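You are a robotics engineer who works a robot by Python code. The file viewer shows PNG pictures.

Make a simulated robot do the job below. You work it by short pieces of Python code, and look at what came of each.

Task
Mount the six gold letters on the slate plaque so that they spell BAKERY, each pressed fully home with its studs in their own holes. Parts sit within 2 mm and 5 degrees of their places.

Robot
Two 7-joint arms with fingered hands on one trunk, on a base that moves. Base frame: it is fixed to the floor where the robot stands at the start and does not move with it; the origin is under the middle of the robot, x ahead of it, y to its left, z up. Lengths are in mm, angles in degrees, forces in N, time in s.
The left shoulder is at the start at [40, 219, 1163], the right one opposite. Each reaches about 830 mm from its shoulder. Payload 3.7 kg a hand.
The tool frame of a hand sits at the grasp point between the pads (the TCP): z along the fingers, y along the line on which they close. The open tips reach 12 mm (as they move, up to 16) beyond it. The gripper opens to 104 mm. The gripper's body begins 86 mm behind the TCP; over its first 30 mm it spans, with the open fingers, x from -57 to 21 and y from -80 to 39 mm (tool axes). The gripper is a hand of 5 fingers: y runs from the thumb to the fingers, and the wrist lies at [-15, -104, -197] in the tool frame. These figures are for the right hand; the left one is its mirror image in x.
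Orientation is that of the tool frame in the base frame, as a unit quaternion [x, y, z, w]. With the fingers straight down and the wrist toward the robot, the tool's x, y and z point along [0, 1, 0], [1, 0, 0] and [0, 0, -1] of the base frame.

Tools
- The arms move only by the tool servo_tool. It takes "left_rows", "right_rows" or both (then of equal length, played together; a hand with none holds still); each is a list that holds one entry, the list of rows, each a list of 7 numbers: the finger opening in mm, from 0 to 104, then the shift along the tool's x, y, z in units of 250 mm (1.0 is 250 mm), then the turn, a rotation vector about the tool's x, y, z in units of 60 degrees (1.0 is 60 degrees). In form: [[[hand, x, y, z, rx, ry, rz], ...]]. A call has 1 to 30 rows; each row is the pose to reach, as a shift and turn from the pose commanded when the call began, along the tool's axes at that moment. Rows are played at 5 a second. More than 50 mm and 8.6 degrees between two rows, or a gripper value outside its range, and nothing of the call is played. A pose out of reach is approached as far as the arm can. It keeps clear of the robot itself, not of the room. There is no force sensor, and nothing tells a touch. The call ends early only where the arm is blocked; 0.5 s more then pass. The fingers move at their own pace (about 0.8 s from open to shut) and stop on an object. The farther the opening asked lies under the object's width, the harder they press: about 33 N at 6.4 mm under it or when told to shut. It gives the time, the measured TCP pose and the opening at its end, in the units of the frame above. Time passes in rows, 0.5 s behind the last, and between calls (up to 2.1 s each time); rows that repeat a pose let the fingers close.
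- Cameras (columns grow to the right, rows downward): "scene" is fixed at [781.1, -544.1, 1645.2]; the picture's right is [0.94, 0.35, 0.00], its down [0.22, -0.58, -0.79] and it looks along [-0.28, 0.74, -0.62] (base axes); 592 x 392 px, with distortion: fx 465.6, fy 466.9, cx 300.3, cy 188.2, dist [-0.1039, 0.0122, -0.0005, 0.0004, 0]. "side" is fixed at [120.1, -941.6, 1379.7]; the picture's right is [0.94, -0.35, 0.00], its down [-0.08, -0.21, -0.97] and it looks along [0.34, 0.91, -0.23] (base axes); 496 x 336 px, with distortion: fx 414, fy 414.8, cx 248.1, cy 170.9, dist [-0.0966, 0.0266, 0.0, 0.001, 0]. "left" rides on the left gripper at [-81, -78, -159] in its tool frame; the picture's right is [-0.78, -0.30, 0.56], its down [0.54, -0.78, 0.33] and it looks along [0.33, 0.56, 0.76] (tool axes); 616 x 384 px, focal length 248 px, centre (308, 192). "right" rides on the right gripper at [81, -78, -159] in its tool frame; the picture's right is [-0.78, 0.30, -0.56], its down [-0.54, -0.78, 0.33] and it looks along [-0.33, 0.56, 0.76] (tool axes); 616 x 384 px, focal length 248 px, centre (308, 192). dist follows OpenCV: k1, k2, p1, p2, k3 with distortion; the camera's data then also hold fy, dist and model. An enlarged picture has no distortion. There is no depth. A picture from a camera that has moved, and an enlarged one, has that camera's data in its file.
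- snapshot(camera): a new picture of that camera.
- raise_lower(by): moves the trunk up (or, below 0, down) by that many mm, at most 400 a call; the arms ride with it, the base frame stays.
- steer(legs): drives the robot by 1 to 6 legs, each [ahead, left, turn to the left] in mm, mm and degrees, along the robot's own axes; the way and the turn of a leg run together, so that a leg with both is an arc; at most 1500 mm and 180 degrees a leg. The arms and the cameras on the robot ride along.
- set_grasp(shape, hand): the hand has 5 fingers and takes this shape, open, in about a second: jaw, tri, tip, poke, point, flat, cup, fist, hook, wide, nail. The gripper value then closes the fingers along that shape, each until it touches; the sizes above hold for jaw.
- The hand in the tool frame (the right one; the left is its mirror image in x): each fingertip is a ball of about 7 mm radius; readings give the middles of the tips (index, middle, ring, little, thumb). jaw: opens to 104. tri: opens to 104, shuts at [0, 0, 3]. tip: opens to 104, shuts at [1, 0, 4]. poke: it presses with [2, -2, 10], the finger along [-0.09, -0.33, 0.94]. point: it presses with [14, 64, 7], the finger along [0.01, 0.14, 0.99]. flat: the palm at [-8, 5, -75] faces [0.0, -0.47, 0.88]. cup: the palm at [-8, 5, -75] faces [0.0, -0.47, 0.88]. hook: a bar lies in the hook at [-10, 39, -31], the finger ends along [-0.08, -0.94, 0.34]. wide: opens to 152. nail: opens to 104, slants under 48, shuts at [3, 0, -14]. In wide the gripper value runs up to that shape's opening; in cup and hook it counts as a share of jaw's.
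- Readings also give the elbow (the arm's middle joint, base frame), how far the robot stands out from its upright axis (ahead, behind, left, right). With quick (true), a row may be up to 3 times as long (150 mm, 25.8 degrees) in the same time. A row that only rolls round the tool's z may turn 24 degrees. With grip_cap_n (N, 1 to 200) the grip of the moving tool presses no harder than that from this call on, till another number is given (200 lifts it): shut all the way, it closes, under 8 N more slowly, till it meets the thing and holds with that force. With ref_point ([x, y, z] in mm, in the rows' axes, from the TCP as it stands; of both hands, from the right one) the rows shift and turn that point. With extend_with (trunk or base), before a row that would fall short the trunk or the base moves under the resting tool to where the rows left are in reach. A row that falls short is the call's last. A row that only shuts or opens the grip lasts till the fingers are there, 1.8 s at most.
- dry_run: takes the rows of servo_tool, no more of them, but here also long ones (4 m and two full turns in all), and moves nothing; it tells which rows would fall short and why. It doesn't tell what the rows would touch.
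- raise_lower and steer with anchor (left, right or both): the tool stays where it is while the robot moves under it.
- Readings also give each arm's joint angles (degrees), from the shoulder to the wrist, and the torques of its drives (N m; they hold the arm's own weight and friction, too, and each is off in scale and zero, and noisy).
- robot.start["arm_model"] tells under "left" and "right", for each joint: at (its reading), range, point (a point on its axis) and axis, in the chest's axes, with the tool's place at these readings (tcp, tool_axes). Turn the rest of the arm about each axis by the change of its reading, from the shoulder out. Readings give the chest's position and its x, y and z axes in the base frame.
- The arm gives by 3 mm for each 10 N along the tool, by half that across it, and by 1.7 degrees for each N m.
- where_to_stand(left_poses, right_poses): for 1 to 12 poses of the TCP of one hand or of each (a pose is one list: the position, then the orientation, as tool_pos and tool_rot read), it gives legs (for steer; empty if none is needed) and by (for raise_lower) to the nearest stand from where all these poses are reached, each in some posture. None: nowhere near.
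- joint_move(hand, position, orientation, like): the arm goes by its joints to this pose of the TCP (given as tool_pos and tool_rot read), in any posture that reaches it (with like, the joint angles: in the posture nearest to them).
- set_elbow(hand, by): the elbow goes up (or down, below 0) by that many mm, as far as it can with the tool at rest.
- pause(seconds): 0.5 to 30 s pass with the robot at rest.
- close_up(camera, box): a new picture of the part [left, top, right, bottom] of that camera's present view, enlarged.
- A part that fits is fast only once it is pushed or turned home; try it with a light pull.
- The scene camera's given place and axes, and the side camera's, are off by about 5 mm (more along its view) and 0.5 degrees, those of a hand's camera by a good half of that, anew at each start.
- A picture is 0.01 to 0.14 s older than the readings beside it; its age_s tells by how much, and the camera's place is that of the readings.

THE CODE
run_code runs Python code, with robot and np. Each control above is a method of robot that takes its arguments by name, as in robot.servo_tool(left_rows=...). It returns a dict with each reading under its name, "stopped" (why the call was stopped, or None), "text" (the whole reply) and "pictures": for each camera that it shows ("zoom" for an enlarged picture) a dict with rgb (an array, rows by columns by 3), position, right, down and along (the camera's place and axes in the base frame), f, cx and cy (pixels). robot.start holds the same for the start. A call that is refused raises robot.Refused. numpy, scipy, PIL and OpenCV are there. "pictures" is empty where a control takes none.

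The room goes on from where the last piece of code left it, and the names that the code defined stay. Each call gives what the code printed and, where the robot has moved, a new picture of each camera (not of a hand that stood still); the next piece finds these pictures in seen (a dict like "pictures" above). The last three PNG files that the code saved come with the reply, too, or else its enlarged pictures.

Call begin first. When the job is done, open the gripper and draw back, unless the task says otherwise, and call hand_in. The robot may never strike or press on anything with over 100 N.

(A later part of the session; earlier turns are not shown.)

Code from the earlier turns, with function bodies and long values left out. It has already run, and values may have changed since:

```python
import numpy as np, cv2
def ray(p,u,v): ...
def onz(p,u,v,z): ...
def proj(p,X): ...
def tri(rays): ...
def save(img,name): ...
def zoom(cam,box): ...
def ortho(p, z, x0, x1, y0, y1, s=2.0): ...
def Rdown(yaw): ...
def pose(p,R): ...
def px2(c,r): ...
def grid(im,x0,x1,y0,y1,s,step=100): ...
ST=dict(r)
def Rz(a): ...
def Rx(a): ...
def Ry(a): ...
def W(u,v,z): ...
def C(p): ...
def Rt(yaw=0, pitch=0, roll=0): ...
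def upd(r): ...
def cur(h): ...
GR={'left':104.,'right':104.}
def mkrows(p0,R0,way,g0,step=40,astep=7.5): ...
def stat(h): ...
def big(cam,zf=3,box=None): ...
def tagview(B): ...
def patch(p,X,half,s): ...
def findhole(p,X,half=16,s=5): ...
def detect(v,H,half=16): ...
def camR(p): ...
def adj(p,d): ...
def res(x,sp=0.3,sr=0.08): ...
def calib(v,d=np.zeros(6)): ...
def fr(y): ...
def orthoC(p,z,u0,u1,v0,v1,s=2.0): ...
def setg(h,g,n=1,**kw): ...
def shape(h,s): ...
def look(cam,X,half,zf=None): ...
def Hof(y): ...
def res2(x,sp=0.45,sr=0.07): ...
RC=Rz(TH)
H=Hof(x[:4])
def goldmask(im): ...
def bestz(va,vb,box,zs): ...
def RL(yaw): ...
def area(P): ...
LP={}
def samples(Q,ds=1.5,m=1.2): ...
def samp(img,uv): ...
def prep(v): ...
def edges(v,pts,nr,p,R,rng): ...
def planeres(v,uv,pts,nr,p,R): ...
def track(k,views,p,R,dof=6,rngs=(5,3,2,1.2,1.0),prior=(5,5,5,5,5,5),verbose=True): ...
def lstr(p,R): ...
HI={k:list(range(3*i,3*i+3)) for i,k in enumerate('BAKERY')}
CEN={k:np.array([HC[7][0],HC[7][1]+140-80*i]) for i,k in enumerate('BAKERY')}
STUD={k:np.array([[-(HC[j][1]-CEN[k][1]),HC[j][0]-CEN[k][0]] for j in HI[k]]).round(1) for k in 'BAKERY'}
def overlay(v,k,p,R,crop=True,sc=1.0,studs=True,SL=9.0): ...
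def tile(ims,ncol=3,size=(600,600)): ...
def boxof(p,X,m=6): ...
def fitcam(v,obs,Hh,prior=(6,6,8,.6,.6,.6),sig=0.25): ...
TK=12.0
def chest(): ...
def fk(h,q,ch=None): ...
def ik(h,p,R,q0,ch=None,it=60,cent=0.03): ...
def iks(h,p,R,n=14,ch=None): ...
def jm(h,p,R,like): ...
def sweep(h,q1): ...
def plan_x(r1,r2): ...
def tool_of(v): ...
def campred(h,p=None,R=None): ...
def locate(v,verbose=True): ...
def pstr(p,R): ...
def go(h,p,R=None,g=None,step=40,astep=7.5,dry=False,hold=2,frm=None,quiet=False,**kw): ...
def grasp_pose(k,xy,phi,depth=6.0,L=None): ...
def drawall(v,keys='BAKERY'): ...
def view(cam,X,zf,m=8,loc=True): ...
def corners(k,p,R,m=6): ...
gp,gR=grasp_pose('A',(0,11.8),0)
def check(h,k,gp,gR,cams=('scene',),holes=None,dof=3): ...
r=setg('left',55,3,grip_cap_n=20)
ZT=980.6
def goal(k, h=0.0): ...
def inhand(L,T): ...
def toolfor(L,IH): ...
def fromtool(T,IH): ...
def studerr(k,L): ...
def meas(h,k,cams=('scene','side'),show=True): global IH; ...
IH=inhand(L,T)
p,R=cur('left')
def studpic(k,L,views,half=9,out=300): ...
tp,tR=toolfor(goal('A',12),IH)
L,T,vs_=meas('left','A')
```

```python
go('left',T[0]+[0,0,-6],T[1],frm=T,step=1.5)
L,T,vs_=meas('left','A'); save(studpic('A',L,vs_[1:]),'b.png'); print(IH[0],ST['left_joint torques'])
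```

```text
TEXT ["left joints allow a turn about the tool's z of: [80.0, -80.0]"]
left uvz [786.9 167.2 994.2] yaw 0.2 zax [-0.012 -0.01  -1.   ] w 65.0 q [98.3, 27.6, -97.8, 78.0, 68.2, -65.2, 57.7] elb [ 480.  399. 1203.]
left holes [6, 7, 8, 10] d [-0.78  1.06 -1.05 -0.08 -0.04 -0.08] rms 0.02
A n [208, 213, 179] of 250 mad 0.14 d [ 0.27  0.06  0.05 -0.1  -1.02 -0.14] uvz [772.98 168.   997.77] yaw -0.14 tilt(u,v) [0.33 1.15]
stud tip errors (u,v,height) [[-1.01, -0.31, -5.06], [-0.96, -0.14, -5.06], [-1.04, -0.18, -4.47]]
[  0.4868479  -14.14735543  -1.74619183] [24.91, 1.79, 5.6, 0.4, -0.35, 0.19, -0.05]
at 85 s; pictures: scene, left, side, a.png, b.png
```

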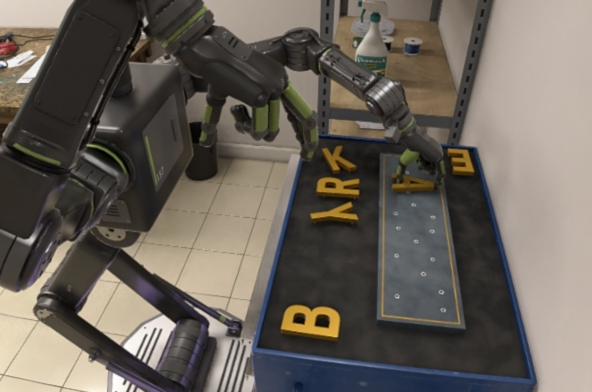

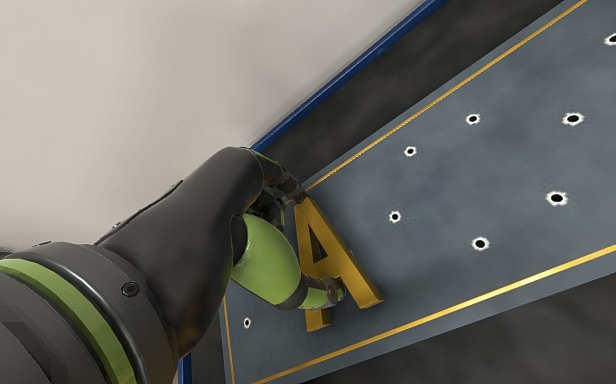

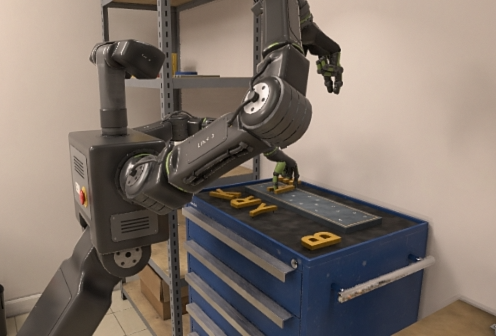

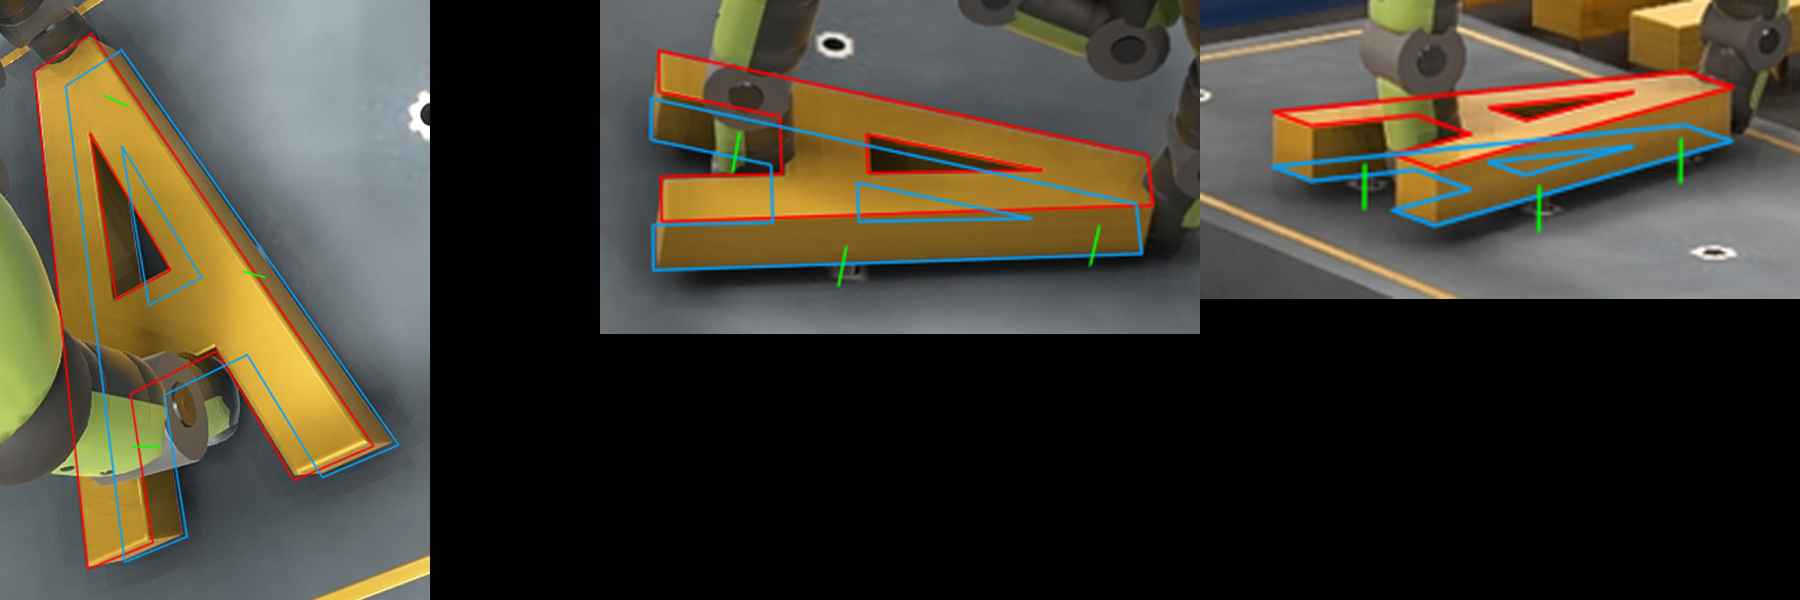

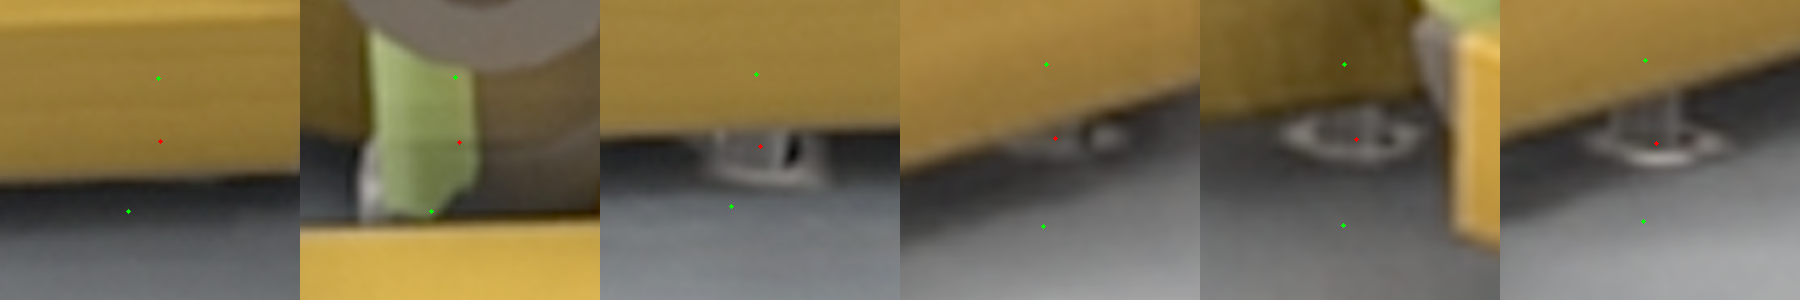

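```python
go('left',T[0]+W(0.5,0,-1.5),T[1],frm=T,step=1.5)
r=setg('left',86,3); print(r['left_width'])
p,R=cur('left'); go('left',p+[0,0,45],R,step=10)
def seat(k,h=None,cams=('scene','side'),L0=None,show=True):
    L0=L0 or LP[k]
    vs=[view(c,corners(k,*L0,8),6) for c in cams]
    if h:
        pr=campred(h); uv=proj(pr,H); vis=(uv[:,0]>5)&(uv[:,0]<611)&(uv[:,1]>5)&(uv[:,1]<379)&((uv[:,0]>300) if h=='left' else (uv[:,0]<316))
        Hs=H[vis]; Hs=Hs[np.argsort(np.linalg.norm(Hs-cur(h)[0],axis=1))[:9]]
        vs=[view(h,np.vstack([corners(k,*L0),Hs]),3)]+vs
    L=track(k,vs,*L0,dof=6,rngs=(4,3,2,1.2,1)); LP[k]=L
    e=studerr(k,L); e[:,2]+=10; print('stud (du,dv,gap)',e.round(2).tolist())
    if show: save(tile([overlay(v,k,*L,studs=False) for v in vs],len(vs)),'a.png')
    return L,vs
L,vs_=seat('A','left',L0=goal('A',3))
```

```text
TEXT ["left joints allow a turn about the tool's z of: [80.0, -80.0]"]
left uvz [786.6 167.6 994. ] yaw 0.2 zax [-0.012 -0.01  -1.   ] w 65.0 q [98.1, 27.6, -97.9, 77.9, 68.1, -65.1, 57.8] elb [ 479.  399. 1204.]
87.6
TEXT ["left joints allow a turn about the tool's z of: [80.0, -80.0]"]
left uvz [ 787.7  168.9 1038.3] yaw 0.3 zax [-0.012 -0.01  -1.   ] w 87.6 q [102.6, 27.1, -96.7, 76.5, 72.5, -68.4, 54.8] elb [ 475.  395. 1225.]
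left holes [6, 7, 8] d [ 0.05 -0.16 -1.1  -0.01  0.   -0.03] rms 0.01
A n [225, 248, 232] of 250 mad 0.10 d [-0.13 -0.83 -2.59  0.11 -0.08 -0.46] uvz [773.03 167.89 993.01] yaw -0.46 tilt(u,v) [-0.11  0.09]
stud (du,dv,gap) [[-0.79, -0.23, 0.48], [-0.62, 0.33, 0.32], [-0.9, 0.18, 0.41]]
at 89 s; pictures: scene, left, side, a.png
```

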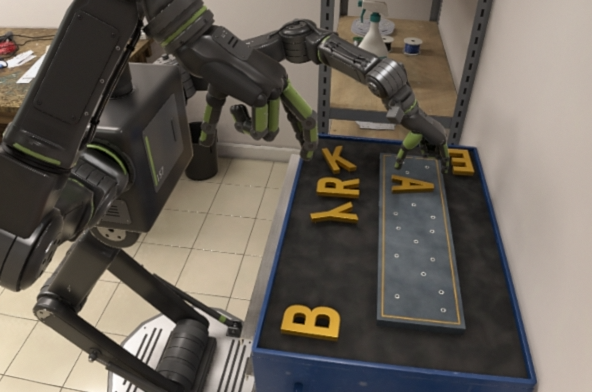

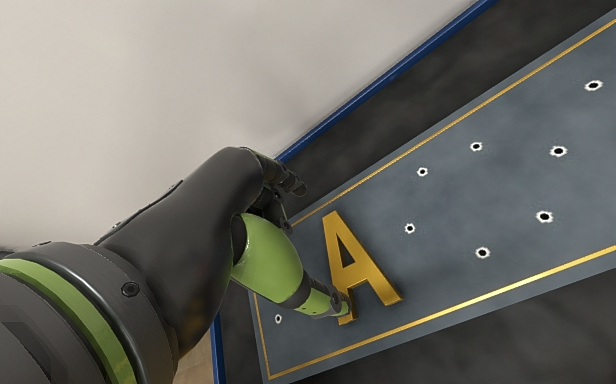

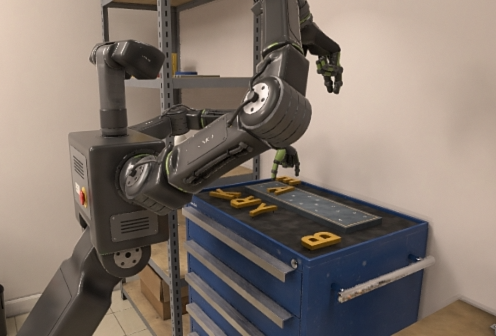

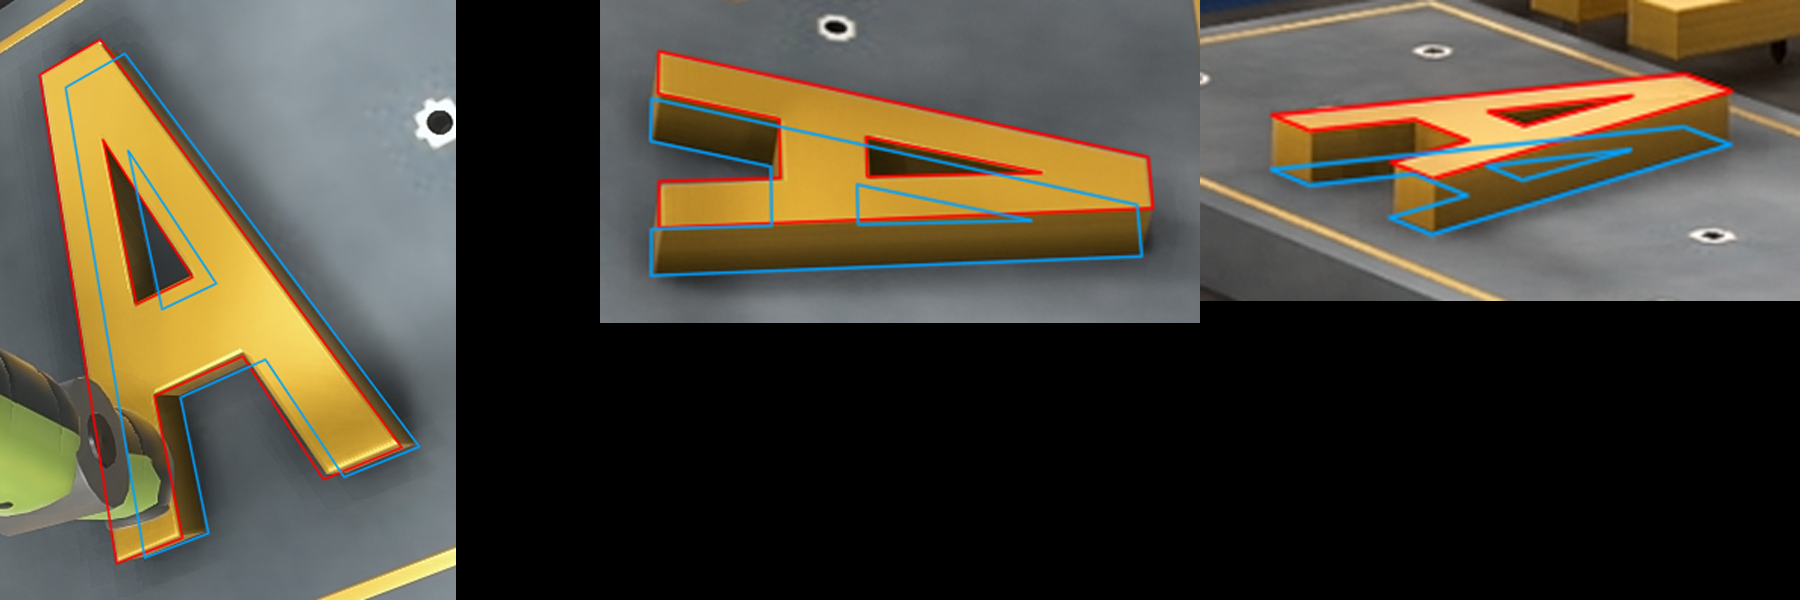

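```python
def press(h,k,xys,over=6.0,yaw=0):
    R=Rt(yaw); off=R@np.array([2 if h=='right' else -2,-2,10.]); L=LP[k]
    for xy in xys:
        c=L[0]+L[1]@np.array([xy[0],xy[1],0.])-off
        go(h,c+[0,0,14],R,step=15,quiet=True); go(h,c+[0,0,7],R,step=4,quiet=True)
        t0=np.array(ST[h+'_joint torques']); p0=cur(h)
        go(h,c+[0,0,-over],R,step=2,hold=3,quiet=True)
        print('press',k,xy,'tcp rel. to touch',(RC.T@(cur(h)[0]-c)).round(1),'dtorque',(np.array(ST[h+'_joint torques'])-t0).round(1),'tip',ST[h+'_fingertips'][0])
        go(h,c+[0,0,14],R,frm=(c+[0,0,-over],R),step=5,quiet=True)
_go=go
def go(h,p,R=None,g=None,step=40,astep=7.5,dry=False,hold=2,frm=None,quiet=False,**kw):
    p0,R0=frm or cur(h)
    way=p if isinstance(p,list) else [(np.array(p,float),R0 if R is None else R,g)]
    rows=mkrows(p0,R0,way,GR[h],step,astep)
    assert len(rows)<=30,len(rows)
    if dry:
        r=robot.dry_run(**{h+'_rows':[rows]}); print(r['text'].split('\n')[0]); return r
    rows=(rows+[rows[-1]]*hold)[:30]
    r=upd(robot.servo_tool(**{h+'_rows':[rows]},**kw)); GR[h]=rows[-1][0]
    if r['stopped']: print('STOPPED',r['stopped'])
    ex=[l for l in r['text'].split('\n') if not l.startswith(('clock','left_','right_','trunk','robot x','stands','chest','at ')) and 'joints allow' not in l]
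    if ex: print('TEXT',ex)
    if not quiet: stat(h)
    return r
r=shape('left','poke'); print(r['left_width'],r['left_fingertips'])
press('left','A',[(-2,-14),(0,35)])
p,R=cur('left'); go('left',p+[0,0,25],R)
L,vs_=seat('A','left')
```

```text
0.0 [[-0.6, 6.8, 4.9], [9.5, -3.0, -44.9], [25.2, -7.3, -53.0], [37.7, -9.4, -55.7], [-9.8, 0.6, -39.0]]
press A (-2, -14) tcp rel. to touch [ 2.2 -0.2 -0.6] dtorque [-9.7 -1.  -3.6  0.1  0.8 -0.7 -0.2] tip [-2.6, -0.9, 3.1]
press A (0, 35) tcp rel. to touch [ 0.4  1.3 -1. ] dtorque [-6.7 -0.8 -1.9  0.4  0.4 -0.4  0. ] tip [-2.4, -0.8, 3.1]
left uvz [ 810.9  169.6 1040.7] yaw 0.1 zax [-0.002 -0.001 -1.   ] w 0.0 q [101.9, 24.2, -96.0, 69.4, 73.0, -67.3, 50.3] elb [ 484.  382. 1221.]
left holes [2, 6, 7, 8] d [-0.32 -0.42 -0.78  0.07  0.03  0.02] rms 0.02
A n [249, 248, 239] of 250 mad 0.11 d [ 0.28  0.69  0.07  0.01 -0.04  0.04] uvz [773.72 167.61 993.08] yaw -0.43 tilt(u,v) [-0.12  0.13]
stud (du,dv,gap) [[-0.09, -0.5, 0.57], [0.06, 0.02, 0.38], [-0.2, -0.13, 0.5]]
at 103 s; pictures: scene, left, side, a.png
```

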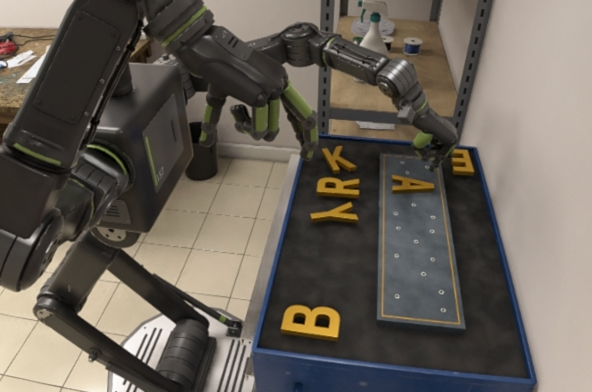

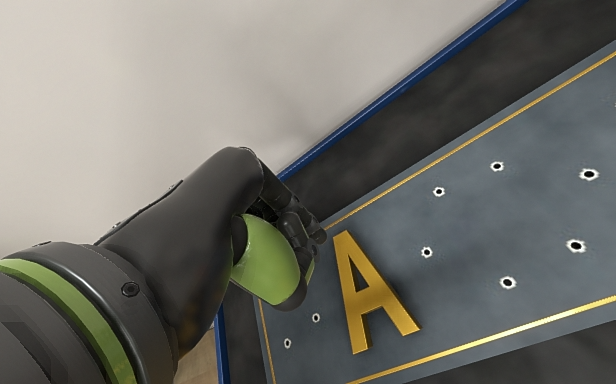

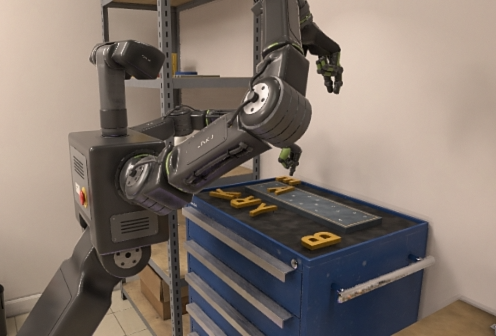

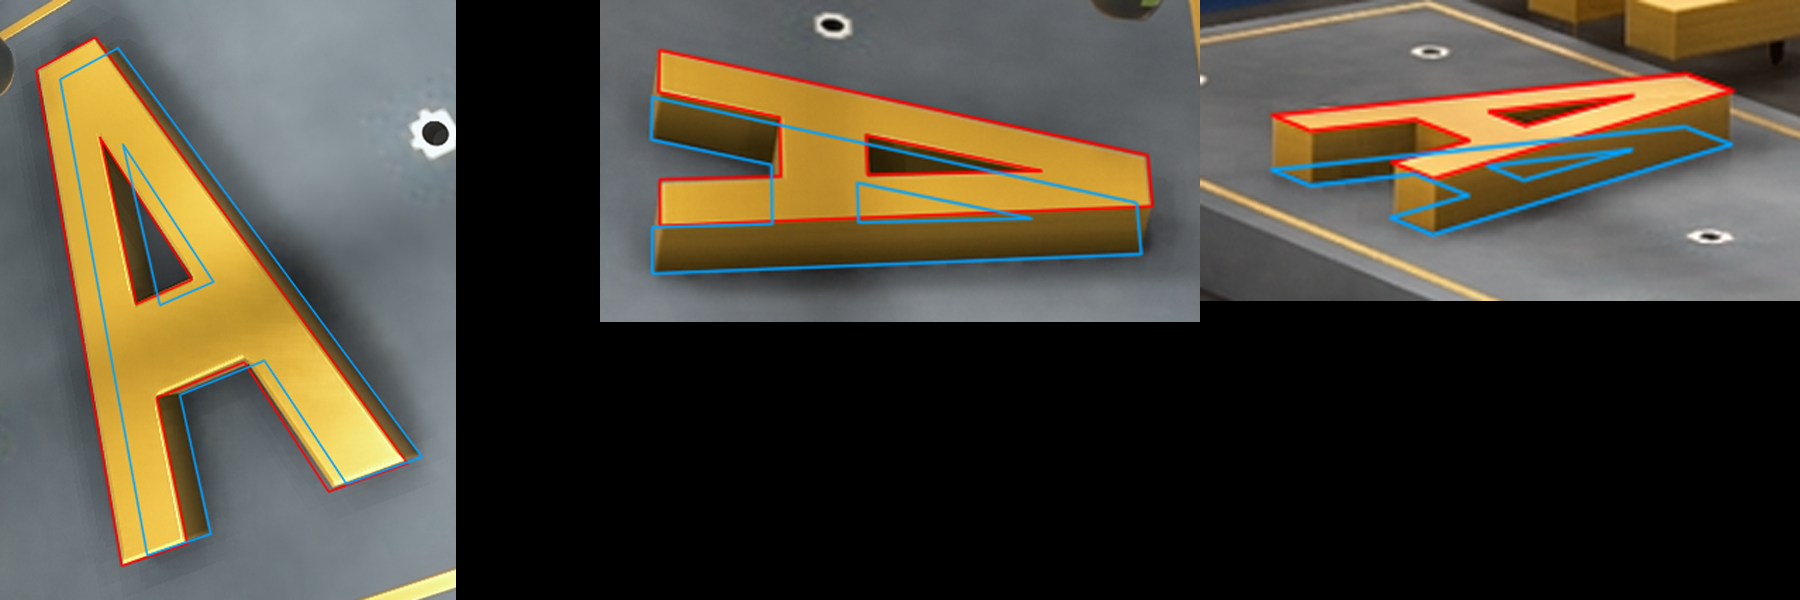

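```python
ZT=980.9
p,R=cur('left'); go('left',p+[0,0,40],R)
shape('left','tri'); setg('left',54,2)
gp,gR=grasp_pose('K',(-11,5.5),-90); print(pstr(gp,gR))
fp,fR=grasp_pose('K',(-11,5.5),-90,L=goal('K',5))
go('left',[(gp+[0,0,80],gR,54),(gp,gR,54)],dry=True)
go('left',[(fp+[0,0,50],fR,54),(fp,fR,54)],dry=True)
go('left',[(gp+[0,0,90],gR,54)]); go('left',gp+[0,0,25],gR,step=15)
L,T,vs_=check('left','K',gp,gR,('scene','side'))
```

```text
left uvz [ 808.2  172.  1081. ] yaw 0.1 zax [-0.002 -0.001 -1.   ] w 0.0 q [104.8, 23.8, -93.7, 67.7, 75.2, -71.0, 47.4] elb [ 481.  377. 1239.]
uvz [583.21 263.52 980.66] yaw 24.26 ztilt [0. 0.]
every row is in reach
every row is in reach
left uvz [ 585.1  261.6 1069.8] yaw 24.0 zax [ 0.002 -0.001 -1.   ] w 53.4 q [116.7, 52.8, -97.6, 126.7, 74.1, -95.5, 95.0] elb [ 379.  509. 1253.]
left uvz [ 583.2  265.  1006.8] yaw 24.4 zax [ 0.002 -0.001 -1.   ] w 53.4 q [108.8, 54.0, -101.7, 130.2, 64.2, -92.1, 100.1] elb [ 384.  512. 1223.]
left holes [0, 1, 2] d [-0.28  0.24  0.05  0.02 -0.    0.04] rms 0.03
K n [261, 274, 231] of 281 mad 0.10 d [-0.11 -0.16 -0.07] uvz [595.47 262.84 983.16] yaw 114.19 tilt(u,v) [0. 0.]
tool(cam) uvz [ 582.49  265.63 1007.84] yaw 24.35 ztilt [-0.01 -0.12]
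want      uvz [583.21 263.52 980.66] yaw 24.26 ztilt [0. 0.]
at 110 s; pictures: scene, left, side, a.png
```

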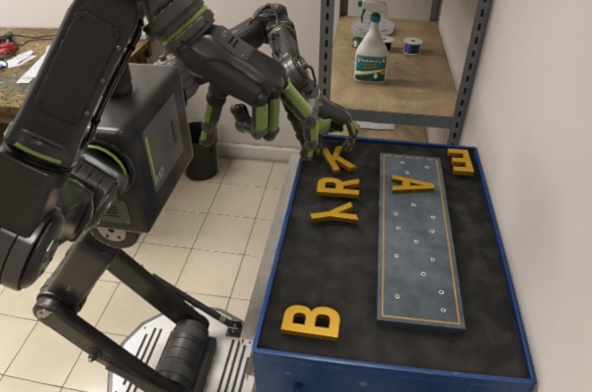

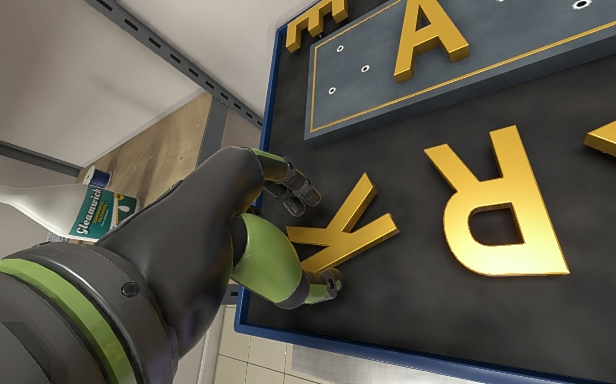

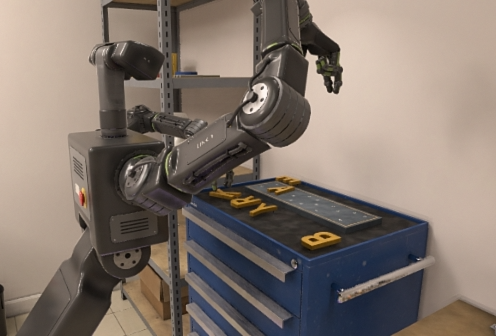

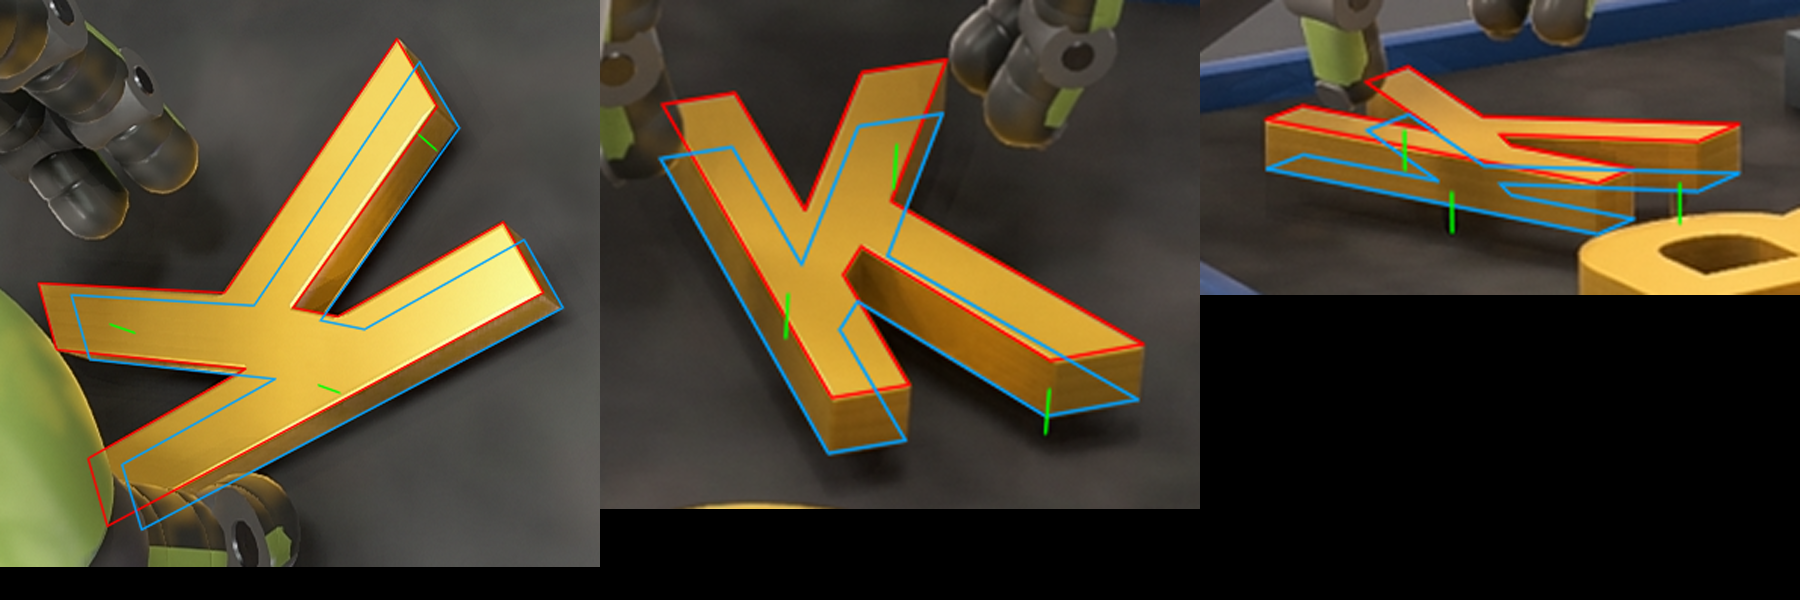

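```python
def descend_grip(h,k,gp,gR,T,wid,cap=20,lift=25,cams=('scene','side')):
    global IH
    go(h,[(gp+[0,0,16],gR,None),(gp,gR,None)],frm=T,step=8,quiet=True)
    L,T,vs=check(h,k,gp,gR,cams[:1])
    if np.linalg.norm(T[0]-gp)>1.0: go(h,gp+0.2*(T[0]-gp),gR,frm=T,quiet=True)
    assert np.linalg.norm(T[0]-gp)<5
    setg(h,wid+3,2); r=setg(h,max(0,wid-17),3,grip_cap_n=cap); print('width',r[h+'_width'],r[h+'_fingertips'])
    IH=inhand(L,(gp,gR))
    p,R=cur(h); go(h,p+[0,0,lift],R,step=6)
    LP[k]=fromtool(cur(h),IH)
    L,T,vs=check(h,k,gp,gR,cams,dof=6); LP[k]=L; IH=inhand(L,T); print('in hand',IH[0].round(2))
    return L,T,vs
LP['K']=L; gp,gR=grasp_pose('K',(-11,5.5),-90)
L,T,vs_=descend_grip('left','K',gp,gR,T,36)
```

```text
left holes [0, 1, 2] d [-0.67  0.7   0.31 -0.03 -0.03  0.05] rms 0.04
K n [217, 281] of 281 mad 0.10 d [ 0.02 -0.05  0.05] uvz [595.51 262.8  983.16] yaw 114.24 tilt(u,v) [0. 0.]
tool(cam) uvz [581.91 262.61 979.58] yaw 24.33 ztilt [ 0.07 -0.11]
want      uvz [583.18 263.35 980.66] yaw 24.19 ztilt [0. 0.]
width 30.0 [[-8.4, 21.7, 4.1], [8.8, 22.6, 5.0], [25.2, -6.9, -62.7], [35.9, -7.7, -68.0], [1.0, -23.1, 3.1]]
left uvz [ 584.4  263.8 1006.4] yaw 24.3 zax [-0.001  0.006 -1.   ] w 30.1 q [108.7, 53.2, -102.3, 129.9, 63.9, -92.2, 100.4] elb [ 390.  510. 1226.]
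left no holes
K n [164, 249, 137] of 281 mad 0.19 d [-1.61  0.85  0.05  0.42  0.01 -0.58] uvz [ 594.92  263.41 1008.94] yaw 113.74 tilt(u,v) [ 0.21 -0.7 ]
tool(cam) uvz [ 584.75  263.71 1007.83] yaw 24.23 ztilt [-0.08  0.41]
want      uvz [583.18 263.35 980.66] yaw 24.19 ztilt [0. 0.]
in hand [-4.44  9.15 -1.13]
at 117 s; pictures: scene, left, side, a.png
```

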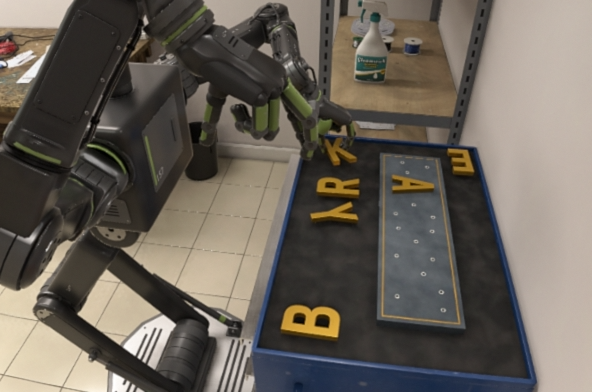

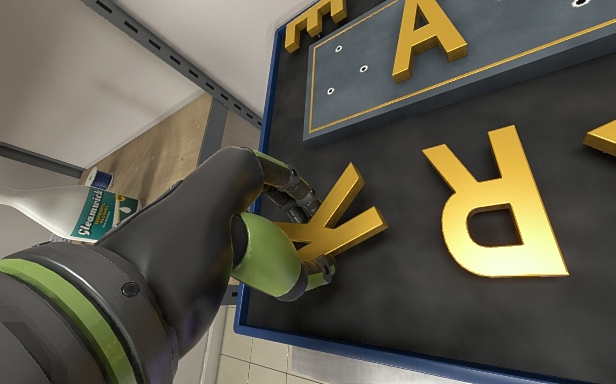

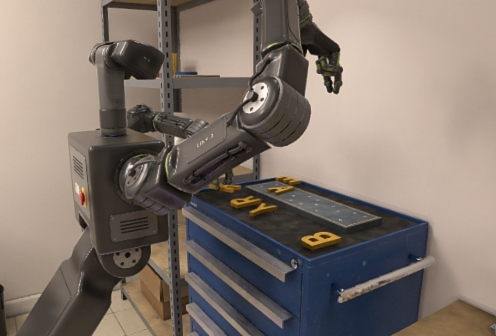

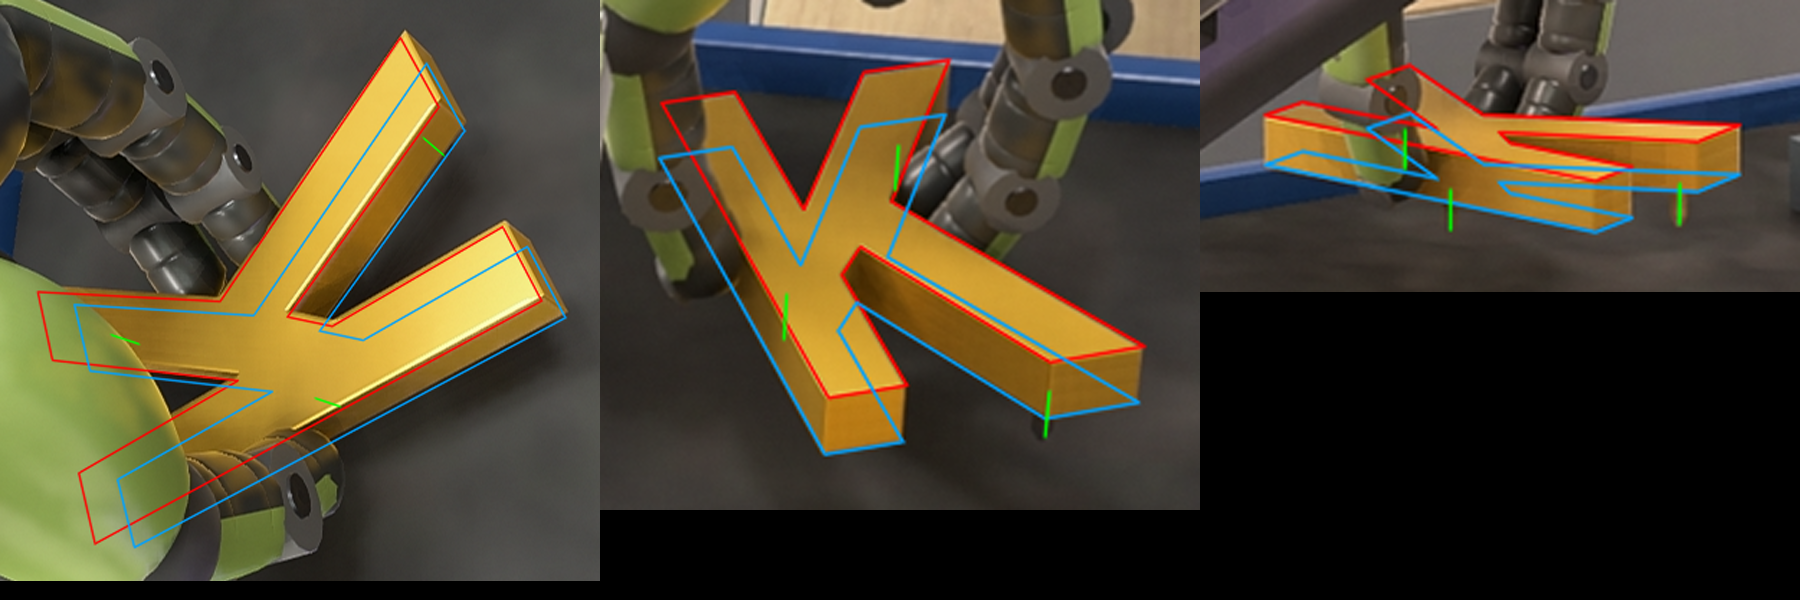

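```python
DONE=['A']
def freeholes(h,n=9,skip=()):
    ids=[j for k in 'BAKERY' if k not in DONE and k not in skip for j in HI[k]]
    if not ids: return np.zeros((0,3))
    Hs=H[ids]; pr=campred(h); uv=proj(pr,Hs)
    vis=(uv[:,0]>8)&(uv[:,0]<608)&(uv[:,1]>8)&(uv[:,1]<376)&(((uv[:,0]>300) if h=='left' else (uv[:,0]<316))|(uv[:,1]<135))&((Hs-pr['position'])@pr['along']>30)
    Hs=Hs[vis]; return Hs[np.argsort(np.linalg.norm(Hs-cur(h)[0],axis=1))[:n]]
def check(h,k,gp,gR,cams=('scene',),dof=3):
    vl=view(h,np.vstack([corners(k,*LP[k]),freeholes(h,6)]),3); vs=[view(c,corners(k,*LP[k],15),6) for c in cams]
    L=track(k,[vl]+vs,*LP[k],dof=dof,rngs=(3,2,1.2,1))
    tp,tR=tool_of(vl); print('tool(cam)',pstr(tp,tR)); print('want     ',pstr(gp,gR))
    save(tile([overlay(v,k,*L,SL=10) for v in [vl]+vs],1+len(vs)),'a.png')
    return L,(tp,tR),[vl]+vs
def meas(h,k,cams=('scene','side'),show=True):
    global IH
    LP[k]=fromtool(cur(h),IH)
    vl=view(h,np.vstack([corners(k,*LP[k]),freeholes(h,7,k)]),3); T=tool_of(vl); LP[k]=fromtool(T,IH)
    vs=[view(c,corners(k,*LP[k],8),6) for c in cams]
    L=track(k,[vl]+vs,*LP[k],dof=6,rngs=(2.5,1.5,1.2,1)); LP[k]=L; IH=inhand(L,T)
    print('stud tip errors (u,v,height)',studerr(k,L).round(2).tolist(),'IH',IH[0].round(2))
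    if show:
        save(tile([overlay(v,k,*L,SL=10) for v in [vl]+vs],1+len(vs)),'a.png')
        if vs: save(studpic(k,L,vs),'b.png')
    return L,T,[vl]+vs
tp,tR=toolfor(goal('K',18),IH); p,R=cur('left')
go('left',p+[0,0,55],R,step=15,quiet=True)
go('left',[(W(660,200,1062),Rt(-35),None),(tp+[0,0,40],tR,None)],step=25,astep=6)
go('left',tp,tR,step=10)
L,T,vs_=meas('left','K')
```

```text
left uvz [ 774.6   98.5 1049.2] yaw -89.7 zax [-0.004 -0.002 -1.   ] w 27.9 q [95.7, 5.7, -78.5, 24.4, 116.1, -86.8, -68.5] elb [ 505.  279. 1202.]
left uvz [ 779.6   95.8 1012.1] yaw -89.7 zax [-0.004 -0.002 -1.   ] w 27.9 q [91.9, 5.2, -77.9, 24.0, 114.6, -84.1, -70.5] elb [ 508.  279. 1180.]
left holes [7, 8, 10] d [-0.01 -1.17 -0.73  0.03  0.01  0.01] rms 0.03
K n [211, 195, 146] of 281 mad 0.10 d [ 1.46 -1.18  0.64  0.01  0.92 -0.64] uvz [ 771.34   83.68 1013.79] yaw -0.72 tilt(u,v) [-0.03 -0.77]
stud tip errors (u,v,height) [[-2.7, -4.29, 10.71], [-2.25, -3.8, 11.16], [-2.69, -3.29, 10.67]] IH [-5.63 10.6  -1.76]
at 126 s; pictures: scene, left, side, a.png, b.png
```

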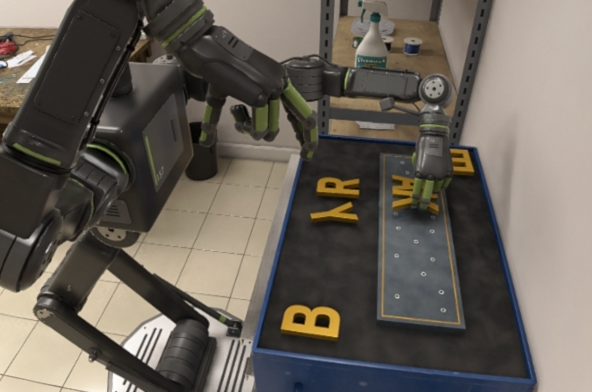

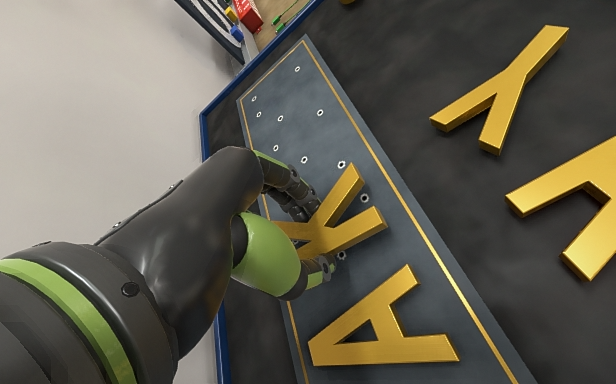

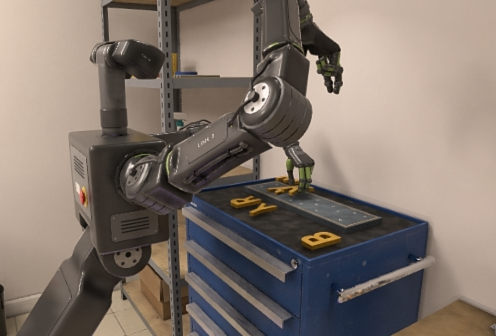

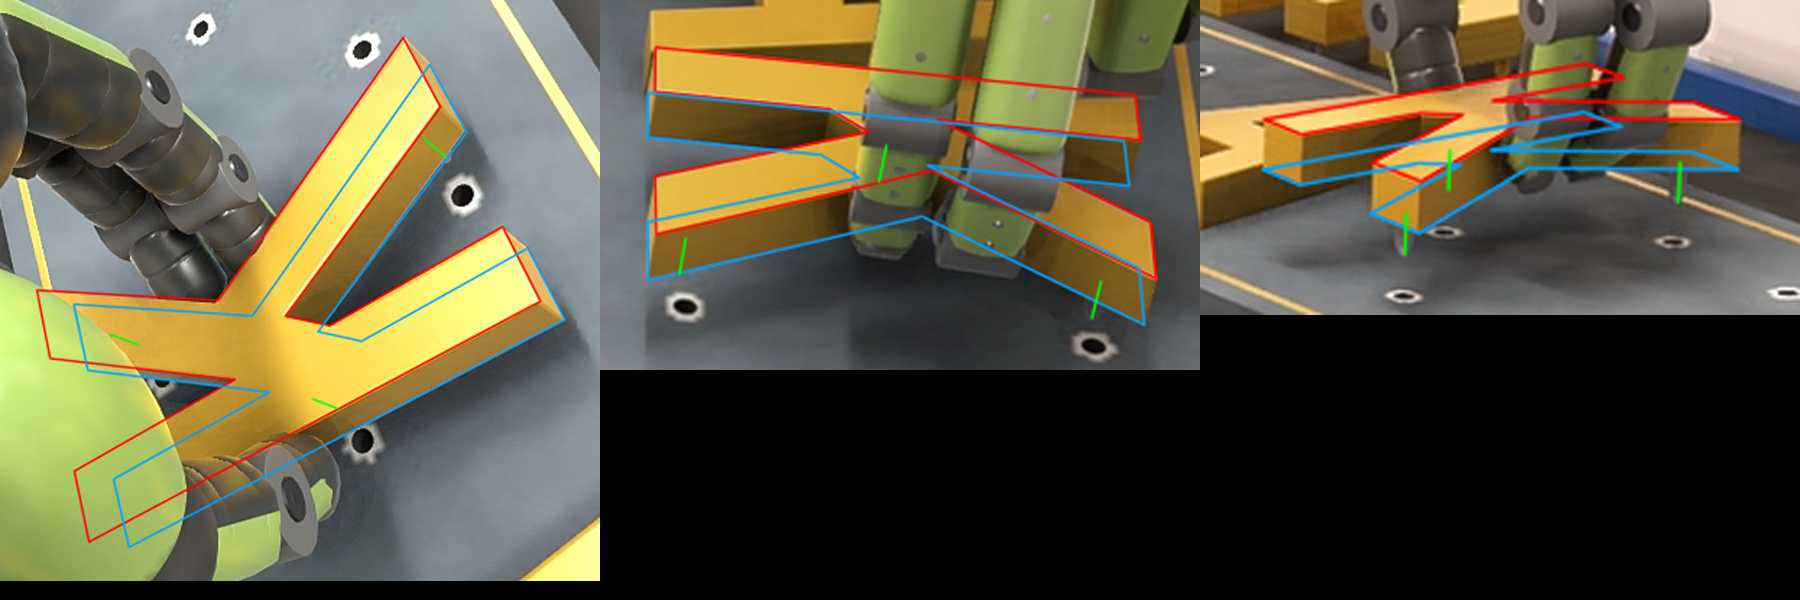

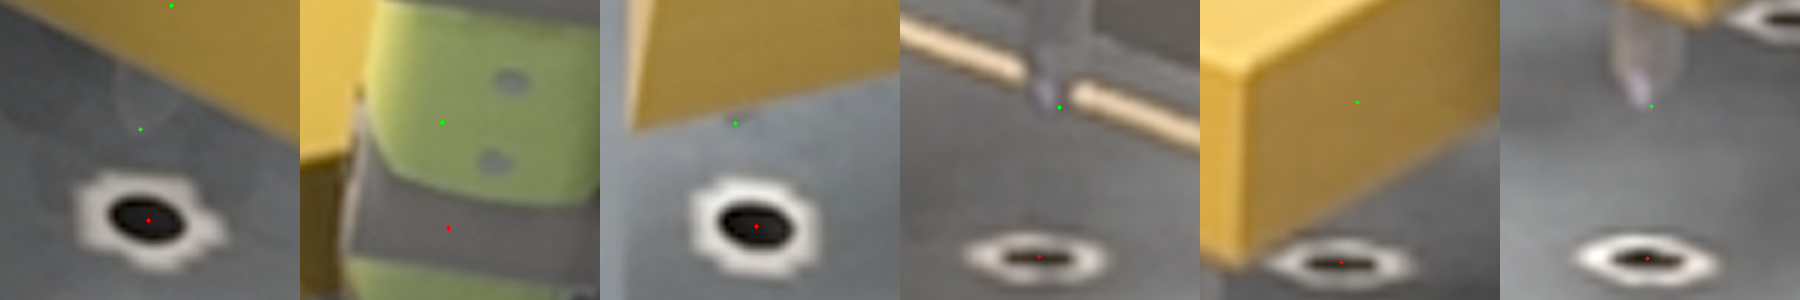

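```python
def align(h,k,T,gaps=(15,12.5,12),cams=('scene','side'),tol=0.5,nmax=6):
    for i in range(nmax):
        g=gaps[min(i,len(gaps)-1)]
        tp,tR=toolfor(goal(k,g),IH)
        go(h,tp,tR,frm=T,step=3,quiet=True)
        L,T,vs=meas(h,k,cams); e=studerr(k,L)
        if np.abs(e[:,:2]).max()<tol and e[:,2].max()<3.5: break
    return L,T,vs
L,T,vs_=align('left','K',T)
```

```text
left holes [13, 17] d [ 0.49 -1.48 -0.04  0.03  0.04  0.01] rms 0.02
K n [212, 200, 147] of 281 mad 0.10 d [ 0.22  0.08 -0.35  0.04  0.04 -0.01] uvz [ 774.28   86.48 1006.73] yaw -0.27 tilt(u,v) [-0.01 -0.38]
stud tip errors (u,v,height) [[0.36, -1.33, 3.73], [0.52, -1.14, 3.96], [0.36, -0.96, 3.72]] IH [-5.55 10.82 -1.41]
left no holes
K n [208, 201, 153] of 281 mad 0.12 d [-0.42 -0.13  1.03  0.    0.29 -0.1 ] uvz [ 773.73   88.79 1006.23] yaw 0.10 tilt(u,v) [-0.03 -0.16]
stud tip errors (u,v,height) [[-0.09, 1.15, 3.31], [-0.15, 1.08, 3.38], [-0.09, 1.01, 3.26]] IH [-5.69 10.41 -2.44]
left no holes
K n [206, 183, 154] of 281 mad 0.12 d [-0.08 -0.17 -0.27  0.08 -0.38  2.05] uvz [ 774.49   88.73 1004.56] yaw 2.13 tilt(u,v) [-0.19  0.16]
stud tip errors (u,v,height) [[1.23, 2.4, 1.83], [-0.04, 0.89, 1.6], [1.29, -0.58, 1.58]] IH [-5.85 10.32 -2.17]
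left no holes
K n [206, 127, 158] of 281 mad 0.13 d [ 0.34  0.88 -1.19 -0.13 -0.11  0.06] uvz [ 775.18   88.01 1003.8 ] yaw -0.05 tilt(u,v) [0.18 0.23]
stud tip errors (u,v,height) [[1.24, 0.12, 0.83], [1.27, 0.16, 0.82], [1.24, 0.19, 1.08]] IH [-4.96 10.63 -0.98]
left holes [10, 11, 12, 13, 14, 15, 16, 17] d [ 0.28 -1.09 -0.53  0.01  0.05  0.1 ] rms 0.04
K n [211, 205, 147] of 281 mad 0.11 d [-0.49 -0.35  0.89 -0.33  0.35 -2.4 ] uvz [ 772.36   86.41 1006.25] yaw -2.30 tilt(u,v) [ 0.47 -0.13]
stud tip errors (u,v,height) [[-2.31, -2.9, 2.99], [-0.88, -1.32, 3.39], [-2.25, 0.31, 3.65]] IH [-5.32 10.16 -1.87]
left holes [10, 11, 12, 13, 14, 15, 16, 17] d [ 1.18 -0.84 -0.21 -0.04 -0.04 -0.07] rms 0.04
K n [210, 202, 150] of 281 mad 0.10 d [ 0.03 -0.04  0.07  0.08  0.1  -0.09] uvz [ 772.75   87.31 1005.32] yaw -0.29 tilt(u,v) [-0.04 -0.04]
stud tip errors (u,v,height) [[-1.17, -0.64, 2.44], [-0.99, -0.44, 2.44], [-1.17, -0.24, 2.39]] IH [-5.36 10.18 -1.94]
at 131 s; pictures: scene, left, side, a.png, b.png
```

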